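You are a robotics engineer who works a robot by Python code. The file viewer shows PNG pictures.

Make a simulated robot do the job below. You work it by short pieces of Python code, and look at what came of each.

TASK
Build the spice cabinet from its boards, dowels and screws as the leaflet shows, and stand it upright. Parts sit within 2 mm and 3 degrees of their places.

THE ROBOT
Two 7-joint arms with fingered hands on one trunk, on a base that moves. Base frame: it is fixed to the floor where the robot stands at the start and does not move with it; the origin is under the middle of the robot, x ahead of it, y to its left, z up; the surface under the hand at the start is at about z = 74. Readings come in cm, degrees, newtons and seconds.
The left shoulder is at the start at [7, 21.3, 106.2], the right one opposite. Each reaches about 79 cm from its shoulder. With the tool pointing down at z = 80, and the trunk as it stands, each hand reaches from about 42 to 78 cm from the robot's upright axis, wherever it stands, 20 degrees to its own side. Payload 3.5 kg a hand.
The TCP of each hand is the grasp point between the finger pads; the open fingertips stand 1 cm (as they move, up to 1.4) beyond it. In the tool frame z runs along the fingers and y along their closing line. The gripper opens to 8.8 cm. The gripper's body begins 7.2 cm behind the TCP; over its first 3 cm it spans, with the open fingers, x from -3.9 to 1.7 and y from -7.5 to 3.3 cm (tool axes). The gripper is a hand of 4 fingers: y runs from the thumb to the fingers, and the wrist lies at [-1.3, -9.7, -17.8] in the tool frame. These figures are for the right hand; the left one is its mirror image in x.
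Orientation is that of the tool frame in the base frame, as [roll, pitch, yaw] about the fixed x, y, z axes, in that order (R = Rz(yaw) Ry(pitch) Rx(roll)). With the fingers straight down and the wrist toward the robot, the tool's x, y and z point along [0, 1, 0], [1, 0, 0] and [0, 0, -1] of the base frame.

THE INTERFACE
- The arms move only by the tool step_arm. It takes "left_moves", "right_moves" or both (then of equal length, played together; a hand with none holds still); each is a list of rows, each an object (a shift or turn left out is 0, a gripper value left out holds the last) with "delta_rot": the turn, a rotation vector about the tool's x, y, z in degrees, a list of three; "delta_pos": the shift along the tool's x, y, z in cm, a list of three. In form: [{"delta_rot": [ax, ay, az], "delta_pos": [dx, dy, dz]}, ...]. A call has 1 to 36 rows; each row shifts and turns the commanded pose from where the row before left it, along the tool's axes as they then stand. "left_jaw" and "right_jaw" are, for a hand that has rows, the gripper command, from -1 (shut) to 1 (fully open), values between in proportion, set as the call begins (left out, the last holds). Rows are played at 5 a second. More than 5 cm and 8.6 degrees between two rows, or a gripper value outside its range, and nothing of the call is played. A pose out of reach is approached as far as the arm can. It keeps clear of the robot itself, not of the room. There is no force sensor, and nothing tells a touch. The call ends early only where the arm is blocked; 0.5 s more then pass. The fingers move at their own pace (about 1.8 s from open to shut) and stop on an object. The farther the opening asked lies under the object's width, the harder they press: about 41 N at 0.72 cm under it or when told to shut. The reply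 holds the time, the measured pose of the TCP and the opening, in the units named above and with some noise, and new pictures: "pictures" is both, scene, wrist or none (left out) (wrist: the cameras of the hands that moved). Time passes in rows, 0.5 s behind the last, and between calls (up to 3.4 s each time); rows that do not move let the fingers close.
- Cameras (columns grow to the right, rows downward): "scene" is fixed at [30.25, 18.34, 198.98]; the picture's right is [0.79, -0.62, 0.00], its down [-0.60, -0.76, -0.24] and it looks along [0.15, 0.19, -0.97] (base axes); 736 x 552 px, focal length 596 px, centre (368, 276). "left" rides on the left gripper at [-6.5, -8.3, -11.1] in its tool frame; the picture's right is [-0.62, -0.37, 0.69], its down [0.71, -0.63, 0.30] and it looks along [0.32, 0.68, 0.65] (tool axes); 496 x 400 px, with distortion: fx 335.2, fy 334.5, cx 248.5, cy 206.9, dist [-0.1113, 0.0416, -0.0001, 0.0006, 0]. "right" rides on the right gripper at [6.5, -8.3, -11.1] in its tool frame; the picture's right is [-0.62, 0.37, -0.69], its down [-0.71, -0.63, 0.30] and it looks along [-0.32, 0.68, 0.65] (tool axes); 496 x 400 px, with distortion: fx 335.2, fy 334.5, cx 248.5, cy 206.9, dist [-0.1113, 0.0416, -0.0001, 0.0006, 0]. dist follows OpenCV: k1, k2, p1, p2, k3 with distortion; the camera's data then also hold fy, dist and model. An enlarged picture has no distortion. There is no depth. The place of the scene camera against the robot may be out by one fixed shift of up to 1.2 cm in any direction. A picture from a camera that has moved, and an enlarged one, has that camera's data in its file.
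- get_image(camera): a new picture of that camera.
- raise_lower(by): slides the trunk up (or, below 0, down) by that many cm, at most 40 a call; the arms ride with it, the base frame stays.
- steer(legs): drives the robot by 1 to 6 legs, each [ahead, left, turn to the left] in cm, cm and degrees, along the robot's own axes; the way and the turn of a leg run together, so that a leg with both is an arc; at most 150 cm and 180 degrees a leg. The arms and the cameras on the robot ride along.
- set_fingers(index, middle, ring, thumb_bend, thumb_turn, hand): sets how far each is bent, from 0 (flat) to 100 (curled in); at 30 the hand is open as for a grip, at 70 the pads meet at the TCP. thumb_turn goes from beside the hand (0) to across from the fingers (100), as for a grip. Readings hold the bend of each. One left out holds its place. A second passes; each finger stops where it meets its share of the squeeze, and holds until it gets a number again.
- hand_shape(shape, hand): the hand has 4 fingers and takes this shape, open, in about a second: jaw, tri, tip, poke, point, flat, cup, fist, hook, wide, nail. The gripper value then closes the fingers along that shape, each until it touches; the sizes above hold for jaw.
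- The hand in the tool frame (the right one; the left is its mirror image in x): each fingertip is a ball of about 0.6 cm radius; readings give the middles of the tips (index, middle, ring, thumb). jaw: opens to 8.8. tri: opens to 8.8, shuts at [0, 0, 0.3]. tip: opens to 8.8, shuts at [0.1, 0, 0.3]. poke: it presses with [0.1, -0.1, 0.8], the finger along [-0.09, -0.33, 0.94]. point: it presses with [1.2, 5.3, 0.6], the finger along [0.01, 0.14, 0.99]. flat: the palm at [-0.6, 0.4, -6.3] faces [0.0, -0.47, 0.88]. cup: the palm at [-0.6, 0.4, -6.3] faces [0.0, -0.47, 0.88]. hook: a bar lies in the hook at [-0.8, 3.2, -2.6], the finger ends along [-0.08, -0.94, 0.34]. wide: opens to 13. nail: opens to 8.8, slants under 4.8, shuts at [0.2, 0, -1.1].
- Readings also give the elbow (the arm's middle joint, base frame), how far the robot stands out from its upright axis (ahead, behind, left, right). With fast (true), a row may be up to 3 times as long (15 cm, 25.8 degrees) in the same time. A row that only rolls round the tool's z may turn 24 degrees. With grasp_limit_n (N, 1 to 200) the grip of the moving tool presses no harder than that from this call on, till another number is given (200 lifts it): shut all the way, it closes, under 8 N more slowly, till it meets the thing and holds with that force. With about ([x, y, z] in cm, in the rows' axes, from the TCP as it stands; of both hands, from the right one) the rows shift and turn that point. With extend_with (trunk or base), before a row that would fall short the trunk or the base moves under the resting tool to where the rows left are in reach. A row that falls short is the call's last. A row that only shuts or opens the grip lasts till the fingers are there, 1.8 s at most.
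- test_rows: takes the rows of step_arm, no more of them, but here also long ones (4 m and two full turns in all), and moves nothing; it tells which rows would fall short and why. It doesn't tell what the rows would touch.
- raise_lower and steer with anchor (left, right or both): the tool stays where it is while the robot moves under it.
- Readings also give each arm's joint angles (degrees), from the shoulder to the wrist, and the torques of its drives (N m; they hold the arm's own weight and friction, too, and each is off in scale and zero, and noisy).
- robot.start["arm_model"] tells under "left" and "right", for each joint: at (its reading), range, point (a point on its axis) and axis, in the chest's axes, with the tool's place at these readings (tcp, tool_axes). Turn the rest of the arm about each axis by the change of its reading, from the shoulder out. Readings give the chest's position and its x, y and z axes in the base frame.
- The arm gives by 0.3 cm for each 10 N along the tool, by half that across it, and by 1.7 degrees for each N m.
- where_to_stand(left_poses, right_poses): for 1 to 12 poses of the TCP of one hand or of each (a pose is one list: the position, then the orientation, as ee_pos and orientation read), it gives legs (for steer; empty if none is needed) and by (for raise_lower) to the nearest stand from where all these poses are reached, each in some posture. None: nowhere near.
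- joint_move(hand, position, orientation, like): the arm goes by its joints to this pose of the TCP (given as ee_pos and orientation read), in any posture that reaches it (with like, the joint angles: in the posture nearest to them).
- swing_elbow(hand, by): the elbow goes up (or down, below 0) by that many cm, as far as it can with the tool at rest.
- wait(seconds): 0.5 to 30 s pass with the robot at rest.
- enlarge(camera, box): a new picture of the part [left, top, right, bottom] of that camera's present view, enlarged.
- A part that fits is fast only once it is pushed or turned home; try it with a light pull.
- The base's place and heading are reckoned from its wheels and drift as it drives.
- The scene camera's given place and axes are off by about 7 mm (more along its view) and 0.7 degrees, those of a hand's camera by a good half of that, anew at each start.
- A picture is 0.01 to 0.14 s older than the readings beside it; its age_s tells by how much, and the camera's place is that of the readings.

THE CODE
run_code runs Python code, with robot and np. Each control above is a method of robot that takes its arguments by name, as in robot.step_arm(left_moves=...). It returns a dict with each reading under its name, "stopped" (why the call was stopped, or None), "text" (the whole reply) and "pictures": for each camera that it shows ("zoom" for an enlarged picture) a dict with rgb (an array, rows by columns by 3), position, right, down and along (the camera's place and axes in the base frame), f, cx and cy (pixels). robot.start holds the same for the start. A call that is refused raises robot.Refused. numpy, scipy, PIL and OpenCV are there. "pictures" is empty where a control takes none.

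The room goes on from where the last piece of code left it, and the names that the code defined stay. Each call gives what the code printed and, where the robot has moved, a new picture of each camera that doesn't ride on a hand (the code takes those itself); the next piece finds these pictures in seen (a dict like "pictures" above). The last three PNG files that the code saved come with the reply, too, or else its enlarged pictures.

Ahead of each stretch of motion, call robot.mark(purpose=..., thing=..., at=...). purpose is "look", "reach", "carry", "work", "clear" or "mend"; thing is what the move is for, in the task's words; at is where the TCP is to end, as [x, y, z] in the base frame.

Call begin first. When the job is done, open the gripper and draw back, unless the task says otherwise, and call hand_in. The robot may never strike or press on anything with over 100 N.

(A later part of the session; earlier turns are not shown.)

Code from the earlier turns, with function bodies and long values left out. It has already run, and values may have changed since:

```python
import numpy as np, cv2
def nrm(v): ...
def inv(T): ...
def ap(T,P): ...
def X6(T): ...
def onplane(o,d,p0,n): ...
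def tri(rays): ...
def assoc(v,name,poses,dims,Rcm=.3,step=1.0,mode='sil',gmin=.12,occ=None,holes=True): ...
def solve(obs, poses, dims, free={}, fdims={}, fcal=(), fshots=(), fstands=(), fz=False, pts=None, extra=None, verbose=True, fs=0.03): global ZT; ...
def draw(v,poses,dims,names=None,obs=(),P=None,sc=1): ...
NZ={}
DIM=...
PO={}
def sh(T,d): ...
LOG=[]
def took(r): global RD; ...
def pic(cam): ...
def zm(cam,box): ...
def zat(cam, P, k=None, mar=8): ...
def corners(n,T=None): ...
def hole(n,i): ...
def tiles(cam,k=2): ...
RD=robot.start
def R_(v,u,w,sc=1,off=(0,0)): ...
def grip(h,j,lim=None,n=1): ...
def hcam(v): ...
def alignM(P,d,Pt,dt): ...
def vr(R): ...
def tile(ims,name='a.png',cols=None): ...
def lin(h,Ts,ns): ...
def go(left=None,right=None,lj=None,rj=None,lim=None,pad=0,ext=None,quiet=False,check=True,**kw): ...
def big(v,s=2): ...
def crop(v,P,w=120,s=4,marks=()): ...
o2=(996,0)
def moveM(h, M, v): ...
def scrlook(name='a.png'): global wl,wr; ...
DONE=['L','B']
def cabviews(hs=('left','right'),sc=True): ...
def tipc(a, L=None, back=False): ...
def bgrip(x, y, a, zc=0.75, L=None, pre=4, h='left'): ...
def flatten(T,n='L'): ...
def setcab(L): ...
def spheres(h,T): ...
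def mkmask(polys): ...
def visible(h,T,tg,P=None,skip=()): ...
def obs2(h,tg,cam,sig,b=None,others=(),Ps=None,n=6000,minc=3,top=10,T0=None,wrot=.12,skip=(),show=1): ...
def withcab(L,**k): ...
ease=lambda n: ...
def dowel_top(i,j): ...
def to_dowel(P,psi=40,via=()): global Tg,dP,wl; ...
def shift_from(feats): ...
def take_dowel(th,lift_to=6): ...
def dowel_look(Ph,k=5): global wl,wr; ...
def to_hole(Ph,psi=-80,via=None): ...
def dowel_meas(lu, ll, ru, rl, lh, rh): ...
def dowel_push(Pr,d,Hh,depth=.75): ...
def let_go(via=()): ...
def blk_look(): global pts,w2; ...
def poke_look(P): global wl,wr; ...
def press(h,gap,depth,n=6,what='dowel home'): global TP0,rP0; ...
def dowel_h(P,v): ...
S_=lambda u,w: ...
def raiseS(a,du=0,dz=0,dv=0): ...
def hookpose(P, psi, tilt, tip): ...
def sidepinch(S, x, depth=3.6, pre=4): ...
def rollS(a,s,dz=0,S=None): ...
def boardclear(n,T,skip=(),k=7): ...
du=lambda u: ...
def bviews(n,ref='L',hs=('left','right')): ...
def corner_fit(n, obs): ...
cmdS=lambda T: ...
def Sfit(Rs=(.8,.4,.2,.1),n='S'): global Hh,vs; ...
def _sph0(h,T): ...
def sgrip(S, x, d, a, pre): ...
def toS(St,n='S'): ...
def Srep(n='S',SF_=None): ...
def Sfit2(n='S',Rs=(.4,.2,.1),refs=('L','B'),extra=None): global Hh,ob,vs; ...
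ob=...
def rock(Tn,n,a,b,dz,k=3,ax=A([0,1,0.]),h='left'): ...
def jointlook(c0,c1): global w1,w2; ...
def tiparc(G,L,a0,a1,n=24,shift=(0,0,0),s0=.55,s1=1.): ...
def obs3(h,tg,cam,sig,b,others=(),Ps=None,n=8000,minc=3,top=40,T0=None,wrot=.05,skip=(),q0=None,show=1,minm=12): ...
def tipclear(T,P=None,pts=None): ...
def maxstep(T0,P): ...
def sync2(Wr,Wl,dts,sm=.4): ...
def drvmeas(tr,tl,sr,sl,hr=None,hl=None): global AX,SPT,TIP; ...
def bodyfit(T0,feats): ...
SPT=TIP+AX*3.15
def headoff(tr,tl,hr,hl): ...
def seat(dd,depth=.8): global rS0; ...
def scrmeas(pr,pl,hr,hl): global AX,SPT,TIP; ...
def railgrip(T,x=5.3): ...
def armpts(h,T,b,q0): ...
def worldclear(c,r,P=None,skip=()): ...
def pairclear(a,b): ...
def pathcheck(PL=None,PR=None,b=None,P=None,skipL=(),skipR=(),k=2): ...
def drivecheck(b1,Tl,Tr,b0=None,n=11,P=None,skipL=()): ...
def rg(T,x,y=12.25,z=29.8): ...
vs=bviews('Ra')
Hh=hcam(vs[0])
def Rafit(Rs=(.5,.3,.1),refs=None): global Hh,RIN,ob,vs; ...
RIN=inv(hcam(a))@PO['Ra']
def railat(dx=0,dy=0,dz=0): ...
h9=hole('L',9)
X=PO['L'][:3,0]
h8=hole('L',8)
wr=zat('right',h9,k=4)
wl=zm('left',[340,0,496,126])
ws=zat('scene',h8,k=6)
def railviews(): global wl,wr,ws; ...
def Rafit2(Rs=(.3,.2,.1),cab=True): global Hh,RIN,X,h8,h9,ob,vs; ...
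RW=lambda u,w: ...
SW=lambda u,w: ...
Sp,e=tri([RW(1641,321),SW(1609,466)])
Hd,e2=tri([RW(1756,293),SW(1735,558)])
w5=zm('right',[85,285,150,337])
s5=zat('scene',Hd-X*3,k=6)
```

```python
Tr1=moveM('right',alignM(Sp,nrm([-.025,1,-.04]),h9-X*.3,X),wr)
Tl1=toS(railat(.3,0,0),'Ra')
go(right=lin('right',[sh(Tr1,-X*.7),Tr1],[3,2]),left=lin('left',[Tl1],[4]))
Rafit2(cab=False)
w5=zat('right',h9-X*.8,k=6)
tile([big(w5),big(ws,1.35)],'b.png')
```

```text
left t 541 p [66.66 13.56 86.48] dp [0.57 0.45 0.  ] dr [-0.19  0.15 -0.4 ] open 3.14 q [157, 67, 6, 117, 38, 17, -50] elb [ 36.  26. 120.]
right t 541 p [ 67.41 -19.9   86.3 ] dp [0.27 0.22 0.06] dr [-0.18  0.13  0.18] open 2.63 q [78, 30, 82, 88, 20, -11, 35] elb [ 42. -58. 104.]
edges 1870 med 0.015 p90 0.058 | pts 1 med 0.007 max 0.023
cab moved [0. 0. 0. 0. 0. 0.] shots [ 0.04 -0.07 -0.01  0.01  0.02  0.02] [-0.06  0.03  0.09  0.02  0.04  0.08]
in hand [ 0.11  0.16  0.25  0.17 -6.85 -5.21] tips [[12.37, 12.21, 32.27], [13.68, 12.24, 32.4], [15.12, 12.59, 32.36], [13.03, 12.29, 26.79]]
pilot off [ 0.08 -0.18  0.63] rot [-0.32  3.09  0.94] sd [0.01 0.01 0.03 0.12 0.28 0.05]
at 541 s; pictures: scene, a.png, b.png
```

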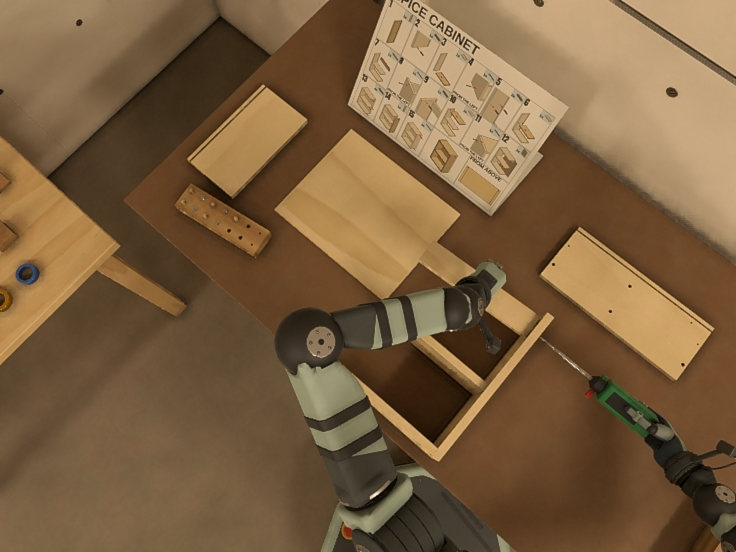

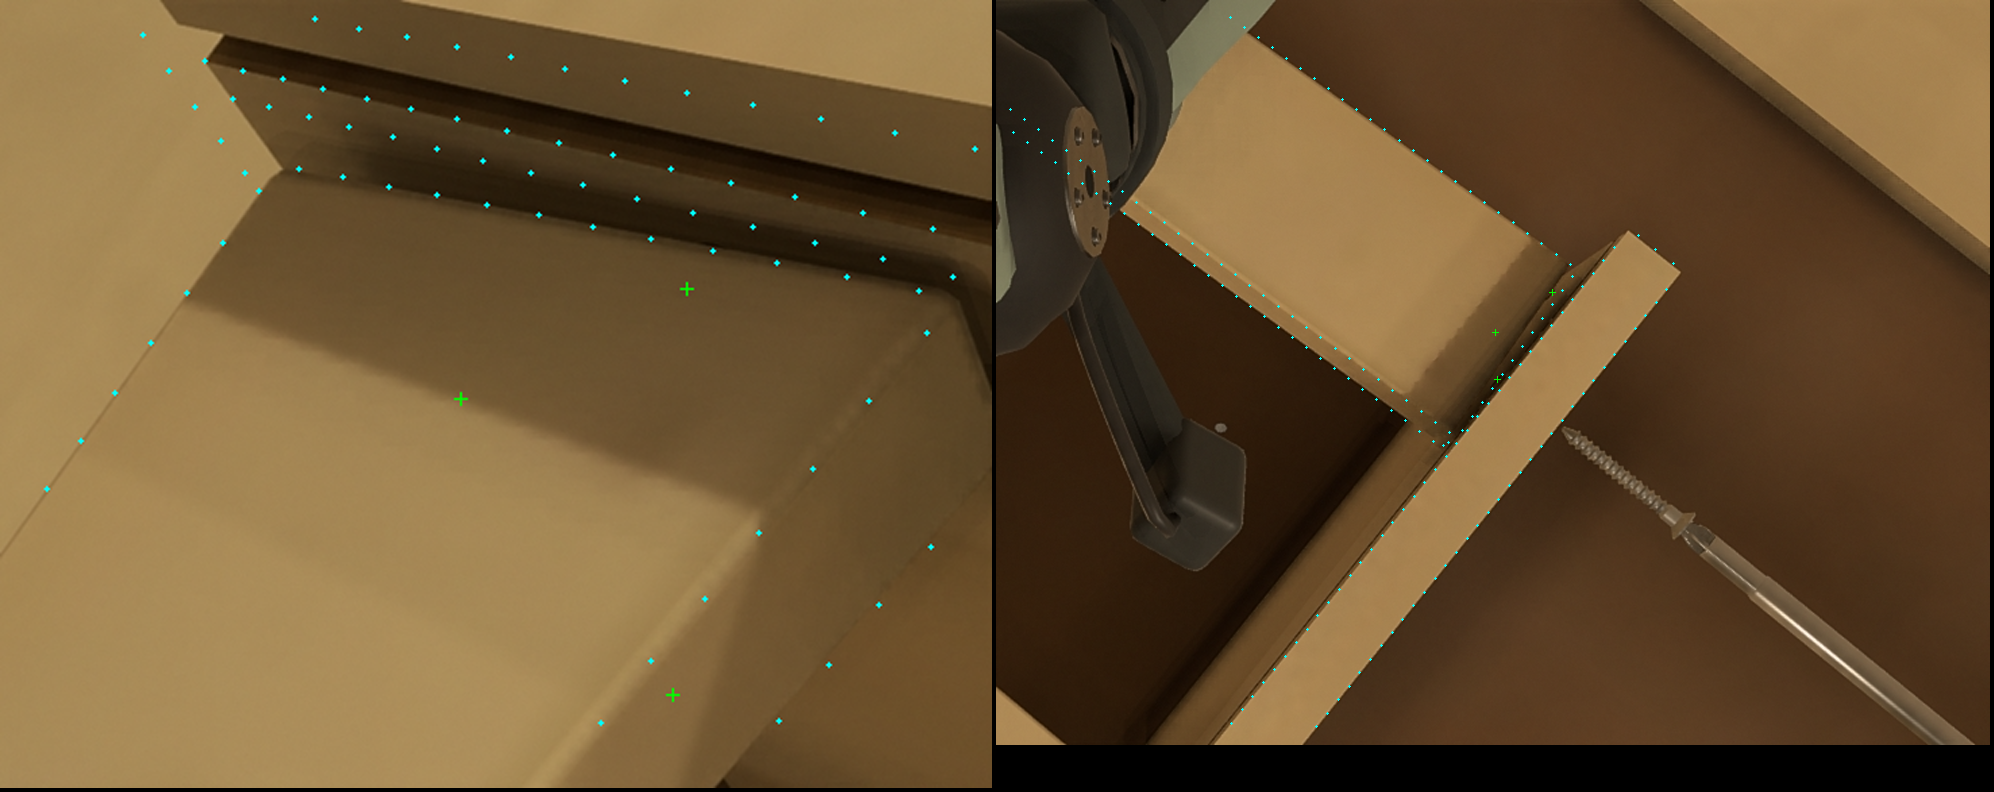

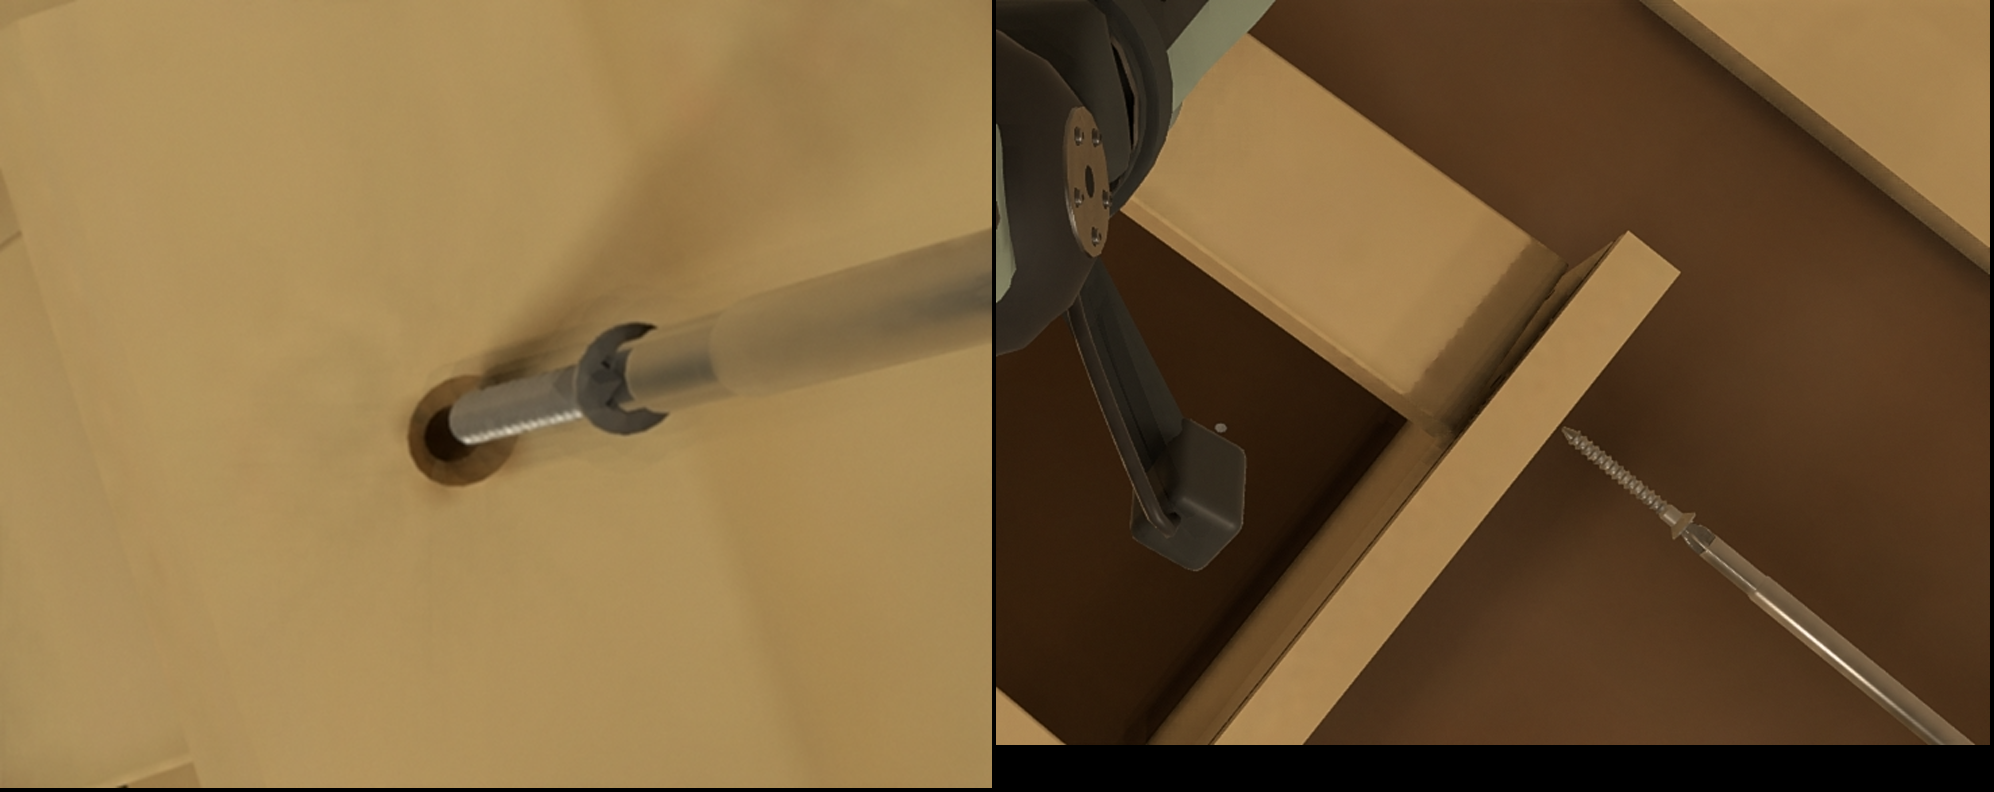

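```python
ims=[]
for i in range(6):
    v=zm('left',[340,0,496,126]);ims.append(v);print(RD['time_s'],RD['left_fingertips'],RD['left_bend'])
    if i<5: took(robot.wait(seconds=.5))
tile(ims,'a.png',3)
```

```text
541.1 [[-0.39, 2.69, 0.29], [0.92, 2.7, 0.3], [2.37, 2.53, 0.0], [-0.23, -2.83, 0.18]] [51.0, 51.0, 52.0, 55.0, 99.0]
541.6 [[-0.39, 2.69, 0.29], [0.92, 2.7, 0.3], [2.37, 2.53, 0.0], [0.02, -2.82, 0.2]] [51.0, 51.0, 52.0, 55.0, 100.0]
542.1 [[-0.39, 2.69, 0.29], [0.92, 2.7, 0.3], [2.37, 2.53, 0.0], [0.02, -2.82, 0.2]] [51.0, 51.0, 52.0, 55.0, 100.0]
542.6 [[-0.39, 2.69, 0.29], [0.92, 2.7, 0.3], [2.37, 2.53, 0.0], [0.02, -2.82, 0.2]] [51.0, 51.0, 52.0, 55.0, 100.0]
543.1 [[-0.39, 2.69, 0.29], [0.92, 2.7, 0.3], [2.33, 2.72, -0.04], [0.31, -2.78, 0.24]] [51.0, 51.0, 51.0, 60.0, 100.0]
543.6 [[-0.39, 2.69, 0.29], [0.92, 2.7, 0.3], [2.37, 2.75, 0.0], [0.31, -2.78, 0.24]] [51.0, 51.0, 51.0, 60.0, 100.0]
at 544 s; pictures: scene, a.png
```

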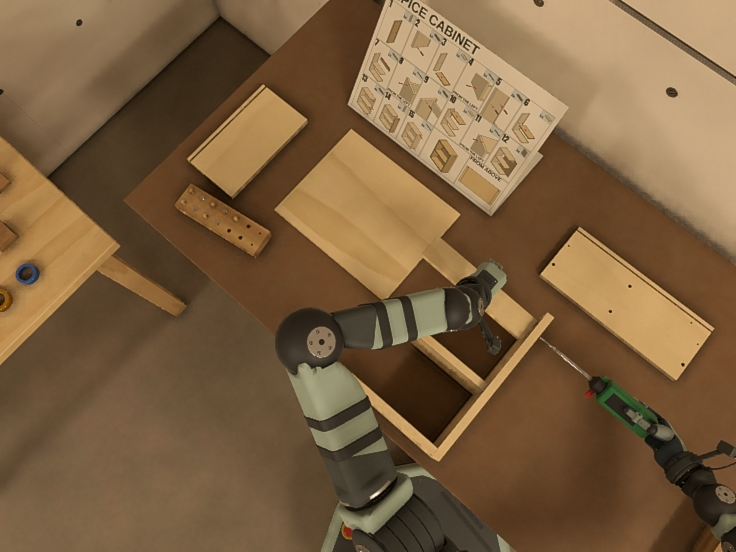

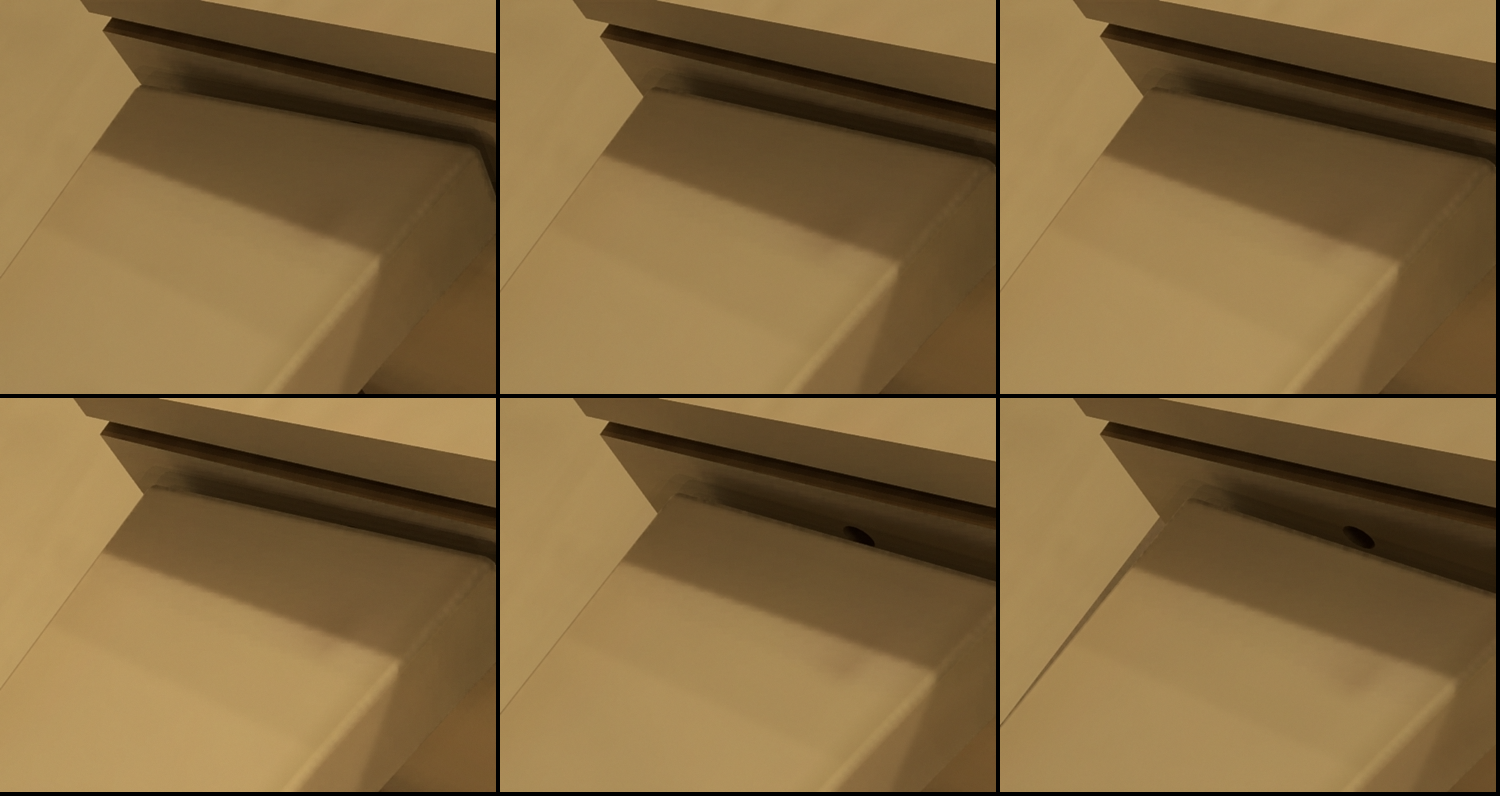

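```python
for k in LOG[-12:-5]: print(k['time_s'],k['left_fingertips'],k['left_bend'])
ims=[]
for i in range(8):
    took(robot.wait(seconds=.8));v=zm('left',[340,0,496,126]);ims.append(v);print(RD['time_s'],RD['left_fingertips'],RD['left_bend'])
tile(ims,'a.png',4)
```

```text
526.3 [[-0.54, 3.84, 0.31], [0.96, 3.87, 0.35], [2.29, 3.95, -0.02], [0.03, -3.88, 0.22]] [41.0, 40.0, 40.0, 41.0, 99.0]
528.3 [[-0.54, 3.84, 0.31], [0.92, 3.89, 0.42], [2.29, 3.95, -0.02], [0.03, -3.88, 0.22]] [40.0, 40.0, 40.0, 41.0, 99.0]
530.5 [[-1.22, 2.78, 0.32], [0.84, 2.81, 0.28], [2.24, 2.91, -0.01], [-0.2, -2.82, 0.29]] [50.0, 50.0, 50.0, 55.0, 99.0]
532.8 [[-0.23, 2.81, 0.24], [0.88, 2.65, 0.41], [2.17, 2.53, -0.05], [-0.42, -2.77, 0.25]] [50.0, 51.0, 53.0, 55.0, 98.0]
534.0 [[0.03, 2.76, 0.27], [0.92, 2.7, 0.3], [2.24, 2.73, 0.01], [0.14, -2.81, 0.15]] [50.0, 51.0, 52.0, 60.0, 100.0]
539.7 [[-0.32, 2.71, 0.28], [0.92, 2.7, 0.3], [2.24, 2.73, 0.01], [0.1, -3.02, 0.16]] [51.0, 51.0, 51.0, 60.0, 100.0]
541.1 [[-0.39, 2.69, 0.29], [0.92, 2.7, 0.3], [2.37, 2.53, 0.0], [-0.23, -2.83, 0.18]] [51.0, 51.0, 52.0, 55.0, 99.0]
544.4 [[-0.39, 2.69, 0.29], [0.92, 2.7, 0.3], [2.37, 2.75, 0.0], [0.31, -2.78, 0.24]] [51.0, 51.0, 51.0, 60.0, 100.0]
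545.2 [[-0.39, 2.69, 0.29], [0.92, 2.7, 0.3], [2.37, 2.75, 0.0], [0.22, -2.79, 0.18]] [51.0, 51.0, 51.0, 60.0, 100.0]
546.0 [[-0.39, 2.69, 0.29], [0.92, 2.7, 0.3], [2.37, 2.67, 0.08], [-0.03, -2.82, 0.14]] [51.0, 51.0, 51.0, 55.0, 100.0]
546.8 [[-0.39, 2.69, 0.29], [0.92, 2.7, 0.3], [2.37, 2.67, 0.08], [-0.03, -2.82, 0.14]] [51.0, 51.0, 51.0, 55.0, 100.0]
547.6 [[-0.39, 2.69, 0.29], [0.92, 2.7, 0.3], [2.37, 2.67, 0.08], [-0.03, -2.82, 0.14]] [51.0, 51.0, 52.0, 56.0, 100.0]
548.4 [[-0.39, 2.69, 0.29], [0.92, 2.7, 0.3], [2.37, 2.67, 0.08], [-0.03, -2.82, 0.14]] [51.0, 51.0, 52.0, 56.0, 100.0]
549.2 [[-0.39, 2.69, 0.29], [0.92, 2.7, 0.3], [2.37, 2.67, 0.08], [0.12, -2.79, 0.19]] [51.0, 51.0, 51.0, 60.0, 100.0]
550.0 [[-0.39, 2.69, 0.29], [0.92, 2.7, 0.3], [2.37, 2.67, 0.08], [0.33, -2.81, 0.16]] [51.0, 51.0, 51.0, 60.0, 100.0]
at 550 s; pictures: scene, a.png
```

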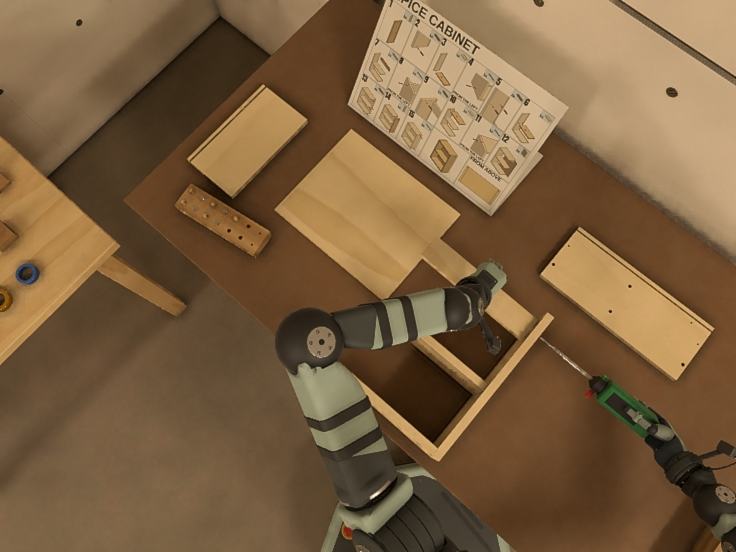

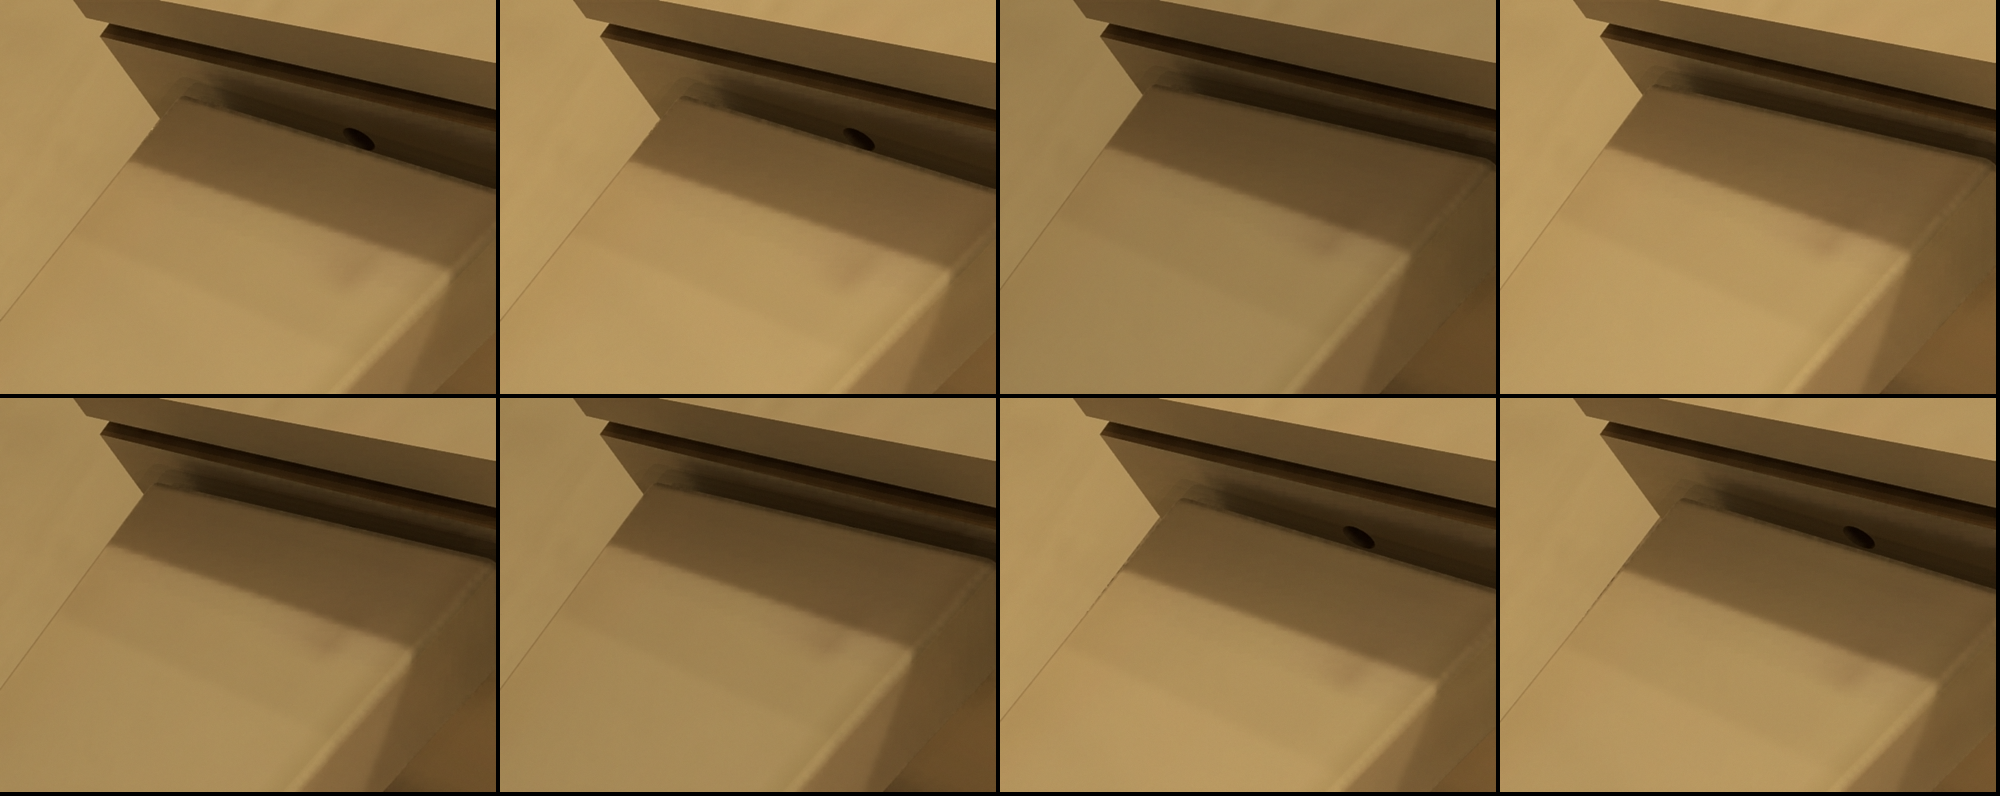

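```python
grip('left',-1,22,n=5)
ims=[]
for i in range(4):
    v=zm('left',[340,0,496,126]);ims.append(v);print(RD['time_s'],RD['left_fingertips'],RD['left_bend'])
    if i<3: took(robot.wait(seconds=1.1))
tile(ims,'b.png',4)
Rafit2(Rs=(.8,.5,.3,.2,.1),cab=False)
```

```text
left open 3.72 [[-0.73, 2.78, 0.3], [1.01, 2.84, 0.31], [2.42, 2.8, -0.04], [0.08, -2.88, 0.2]] [50.0, 50.0, 50.0, 57.0, 100.0]
551.3 [[-0.73, 2.78, 0.3], [1.01, 2.84, 0.31], [2.42, 2.8, -0.04], [0.08, -2.88, 0.2]] [50.0, 50.0, 50.0, 57.0, 100.0]
552.4 [[-0.73, 2.78, 0.3], [1.01, 2.84, 0.31], [2.42, 2.8, -0.04], [0.08, -2.88, 0.2]] [50.0, 50.0, 50.0, 55.0, 100.0]
553.5 [[-0.48, 2.82, 0.41], [0.97, 2.73, 0.4], [2.44, 2.74, 0.01], [-0.11, -2.95, 0.33]] [50.0, 50.0, 51.0, 55.0, 99.0]
554.6 [[-0.61, 2.77, 0.24], [0.97, 2.73, 0.4], [2.44, 2.74, 0.01], [-0.11, -2.95, 0.33]] [50.0, 50.0, 51.0, 55.0, 100.0]
edges 2017 med 0.012 p90 0.052 | pts 1 med 0.002 max 0.026
cab moved [0. 0. 0. 0. 0. 0.] shots [ 0.03 -0.11 -0.03  0.03 -0.15 -0.1 ] [-0.04  0.04  0.13  0.04 -0.07  0.1 ]
in hand [ 0.07  0.21  0.35 -0.6  -7.66 -3.36] tips [[12.27, 12.3, 32.32], [13.85, 12.22, 32.37], [15.3, 12.68, 32.47], [13.11, 12.29, 26.64]]
pilot off [ 0.17 -0.03  0.25] rot [-1.    1.21 -0.05] sd [0.01 0.01 0.02 0.11 0.21 0.04]
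at 555 s; pictures: scene, b.png, a.png
```

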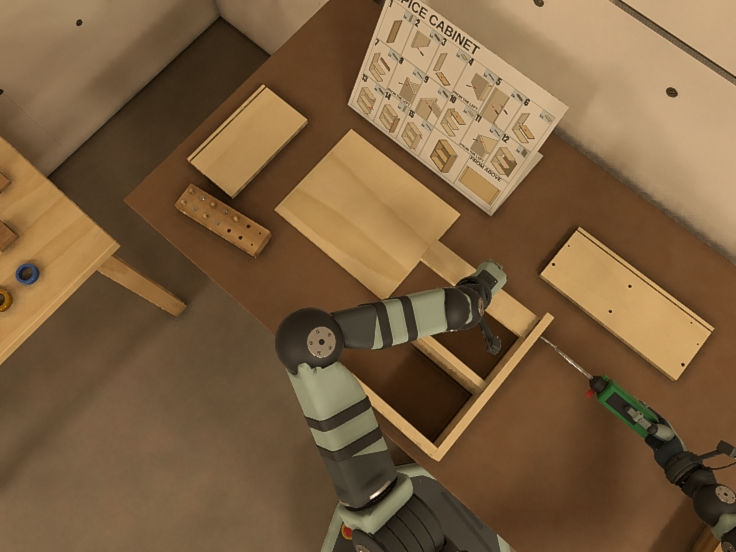

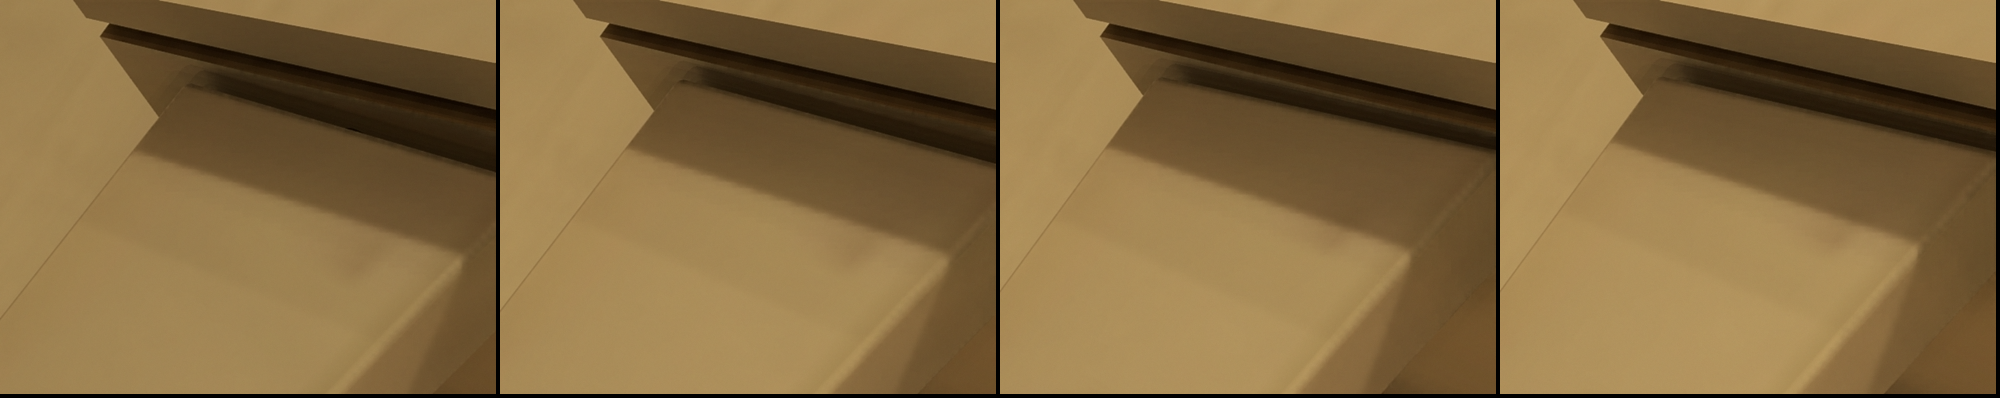

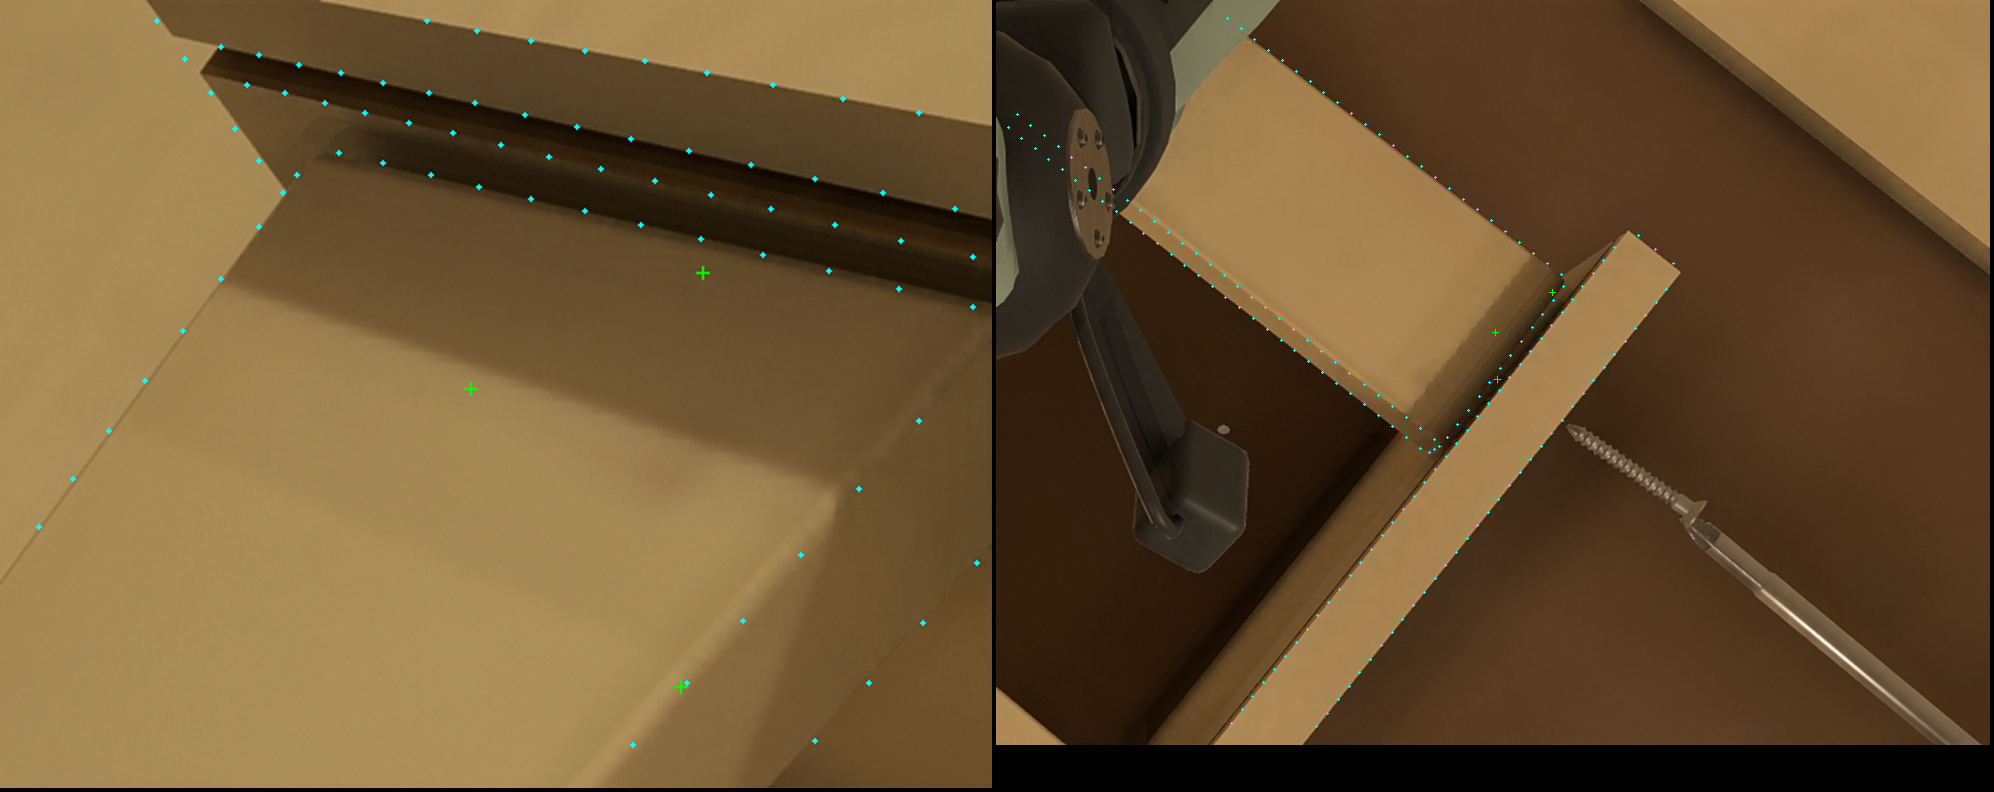

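```python
w5=zat('right',h9-X*.8,k=6);s5=zat('scene',h9-X*3,k=6)
tile([big(w5),crop(s5,h9-X*3,w=120,s=4)],'b.png');print(RD['right_fingertips'])
```

```text
[[0.39, 2.2, 0.26], [-0.95, 2.17, 0.31], [-2.48, 2.17, -0.02], [0.04, -2.5, 0.11]]
at 555 s; pictures: b.png
```

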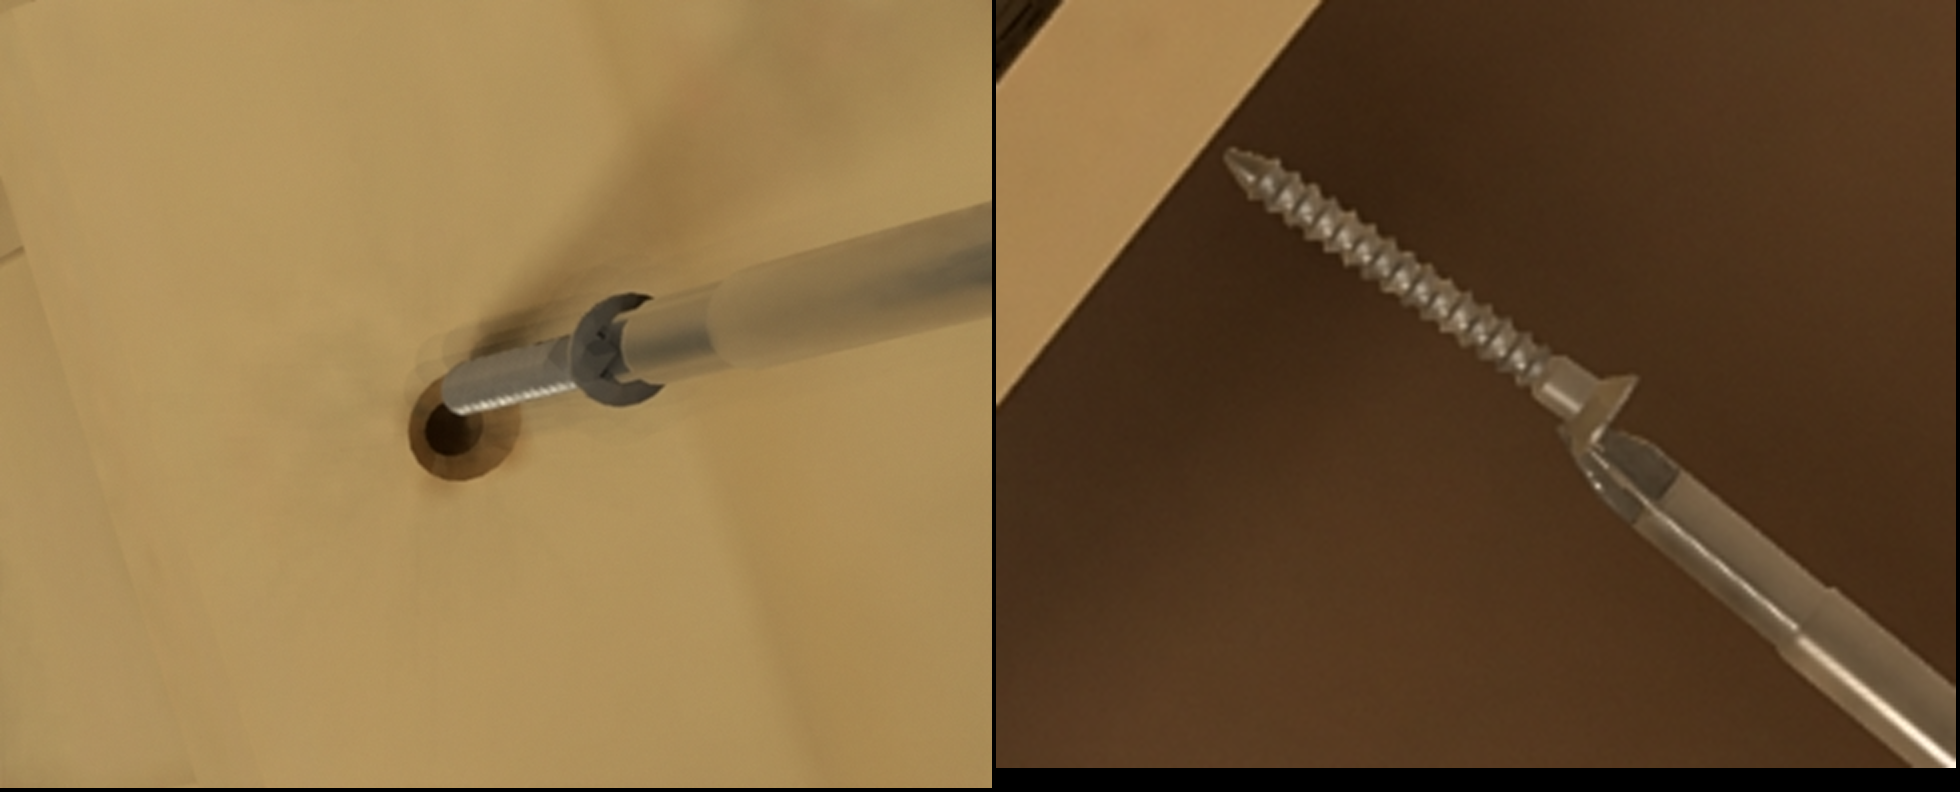

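```python
ims=[]
for i in range(4):
    s5=zat('scene',h9-X*3,k=6);ims.append(crop(s5,h9-X*3,w=120,s=2));print(s5.get('age_s'))
for i in range(4):
    w5=zat('right',h9-X*.8,k=6);ims.append(w5['rgb']);print(w5.get('age_s'))
tile(ims,'b.png',4)
```

```text
0.083
0.083
0.083
0.083
0.108
0.108
0.108
0.108
at 555 s; pictures: b.png
```

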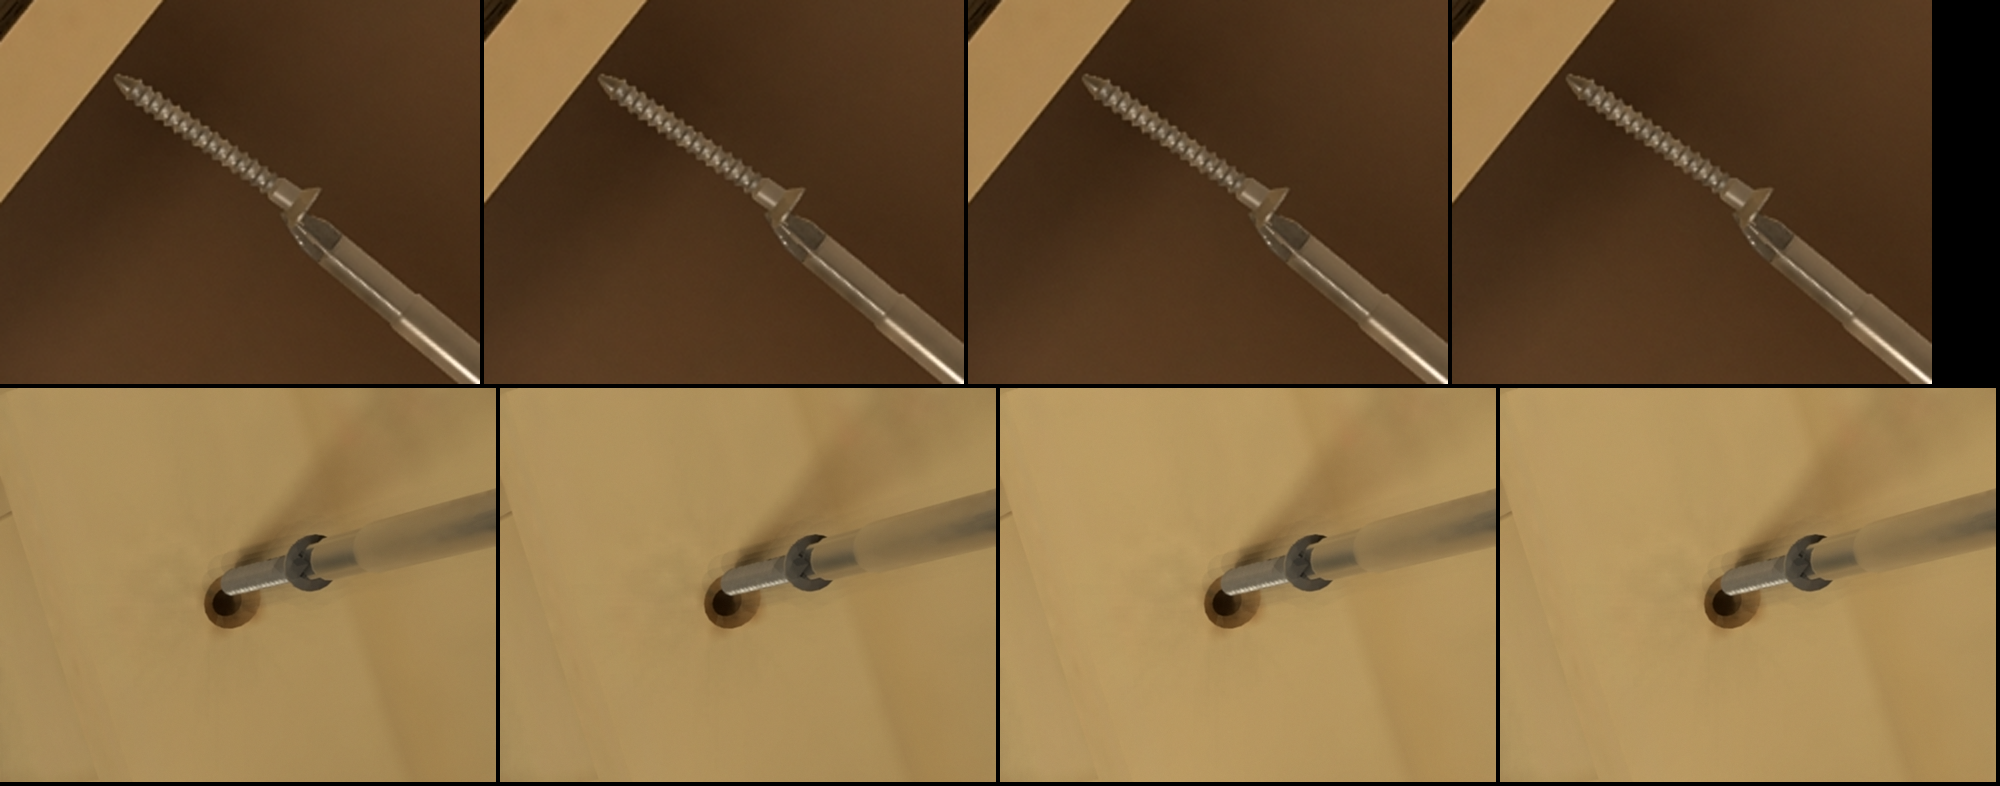

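```python
took(robot.wait(seconds=.5))
s5=zat('scene',h9-X*3,k=6);w5=zat('right',h9-X*.8,k=6);print(s5['age_s'],w5['age_s'])
tile([big(w5),big(s5,1.35)],'b.png')
```

```text
0.094 0.085
at 555 s; pictures: scene, b.png
```

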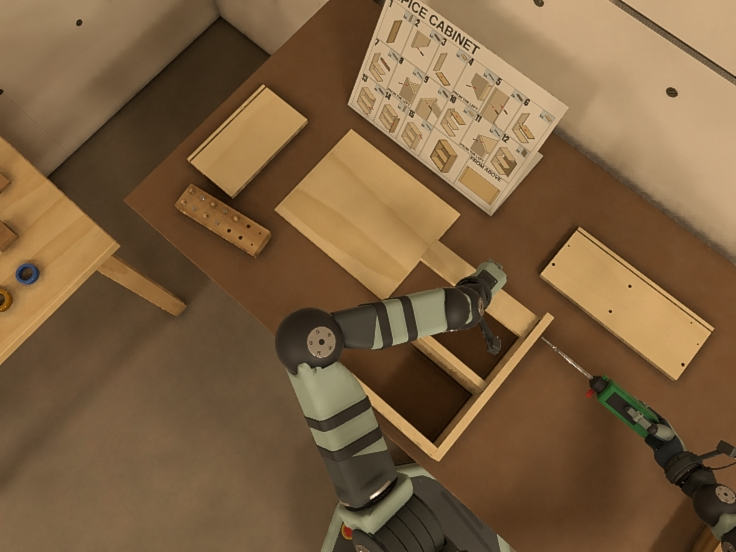

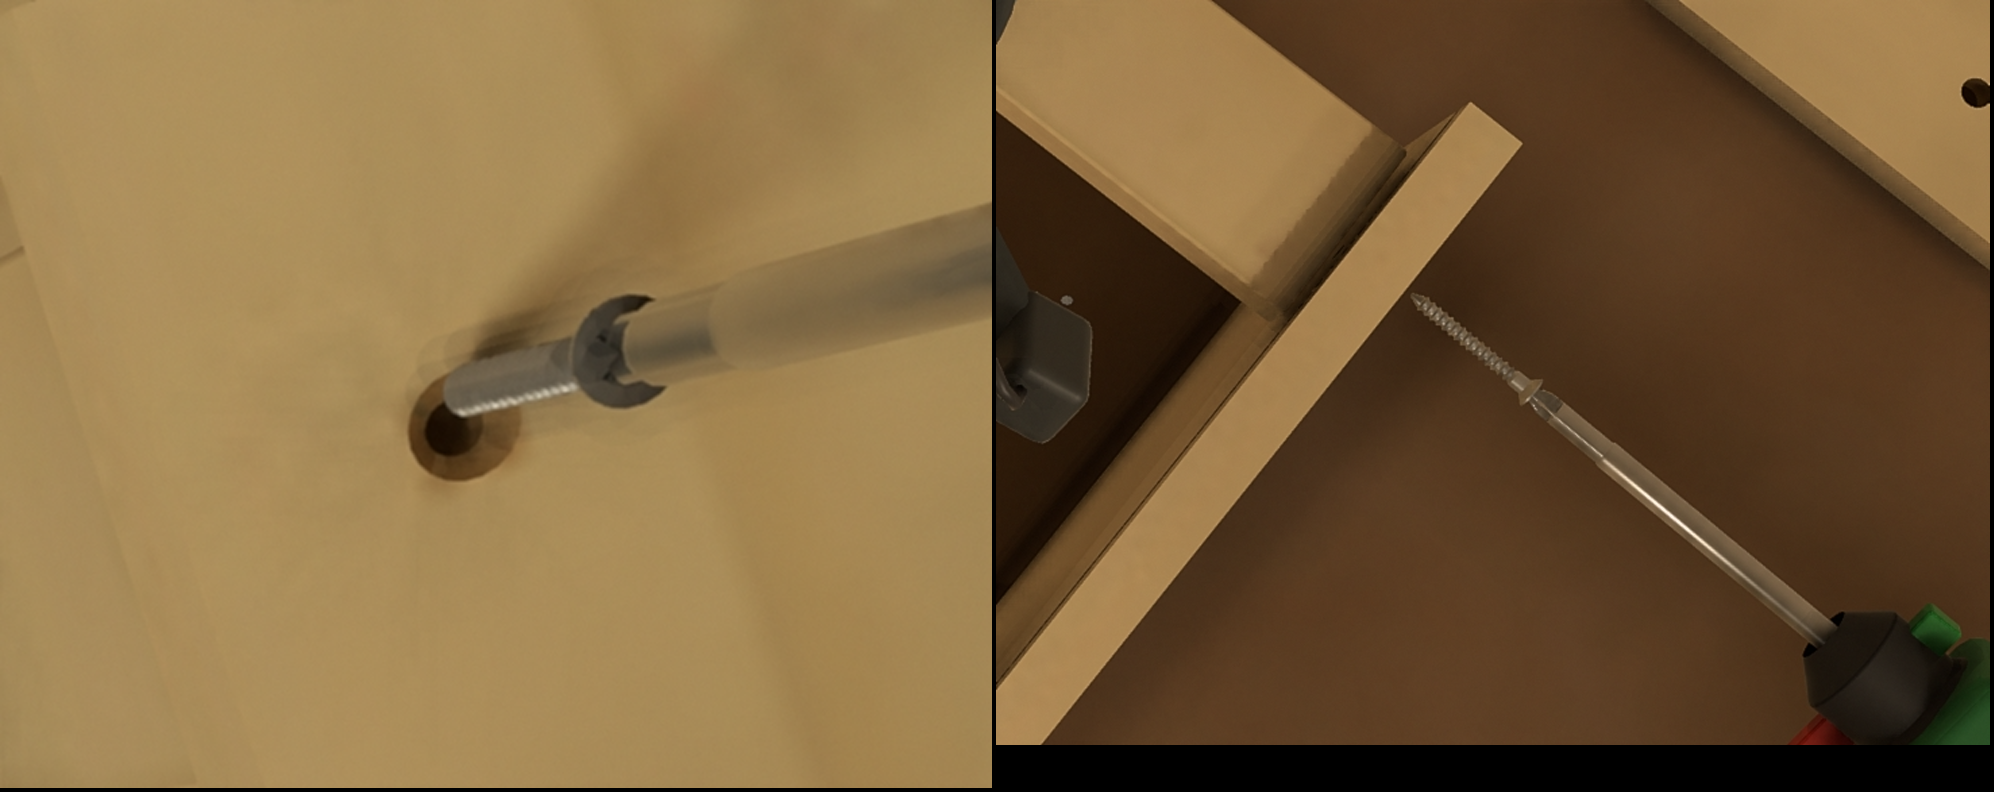

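```python
Rafit2(cab=False)
RW=lambda u,w:R_(w5,u,w,2);SW=lambda u,w:R_(s5,u,w,1.35,o2)
Sp,e=tri([RW(450,396),SW(1412,295)]);Hd,e2=tri([RW(627,351),SW(1531,392)])
Hl=onplane(*RW(464,427),h9,X)
print(ap(inv(PO['L']),[Sp,Hd,Hl]).round(2),e,e2,nrm(Sp-Hd),np.linalg.norm(Sp-Hd))
```

```text
edges 2021 med 0.013 p90 0.054 | pts 1 med 0.002 max 0.024
cab moved [0. 0. 0. 0. 0. 0.] shots [ 0.03 -0.11 -0.03  0.01 -0.16 -0.15] [-0.04  0.04  0.13  0.03 -0.07  0.1 ]
in hand [ 0.08  0.21  0.34 -0.3  -7.74 -3.26] tips [[12.27, 12.31, 32.32], [13.85, 12.22, 32.37], [15.3, 12.68, 32.46], [13.16, 12.29, 26.72]]
pilot off [ 0.17 -0.01  0.23] rot [-0.73  1.16 -0.13] sd [0.01 0.01 0.02 0.11 0.23 0.04]
[[-0.4  12.11 30.03]
 [-3.85 12.1  30.  ]
 [ 0.   11.96 29.77]] [0.031216817045701735, 0.031216817045706613] [0.025557271336423788, 0.02555727133641043] [0.00697635 0.99997125 0.00297249] 3.4457994915983288
at 555 s; pictures: a.png
```

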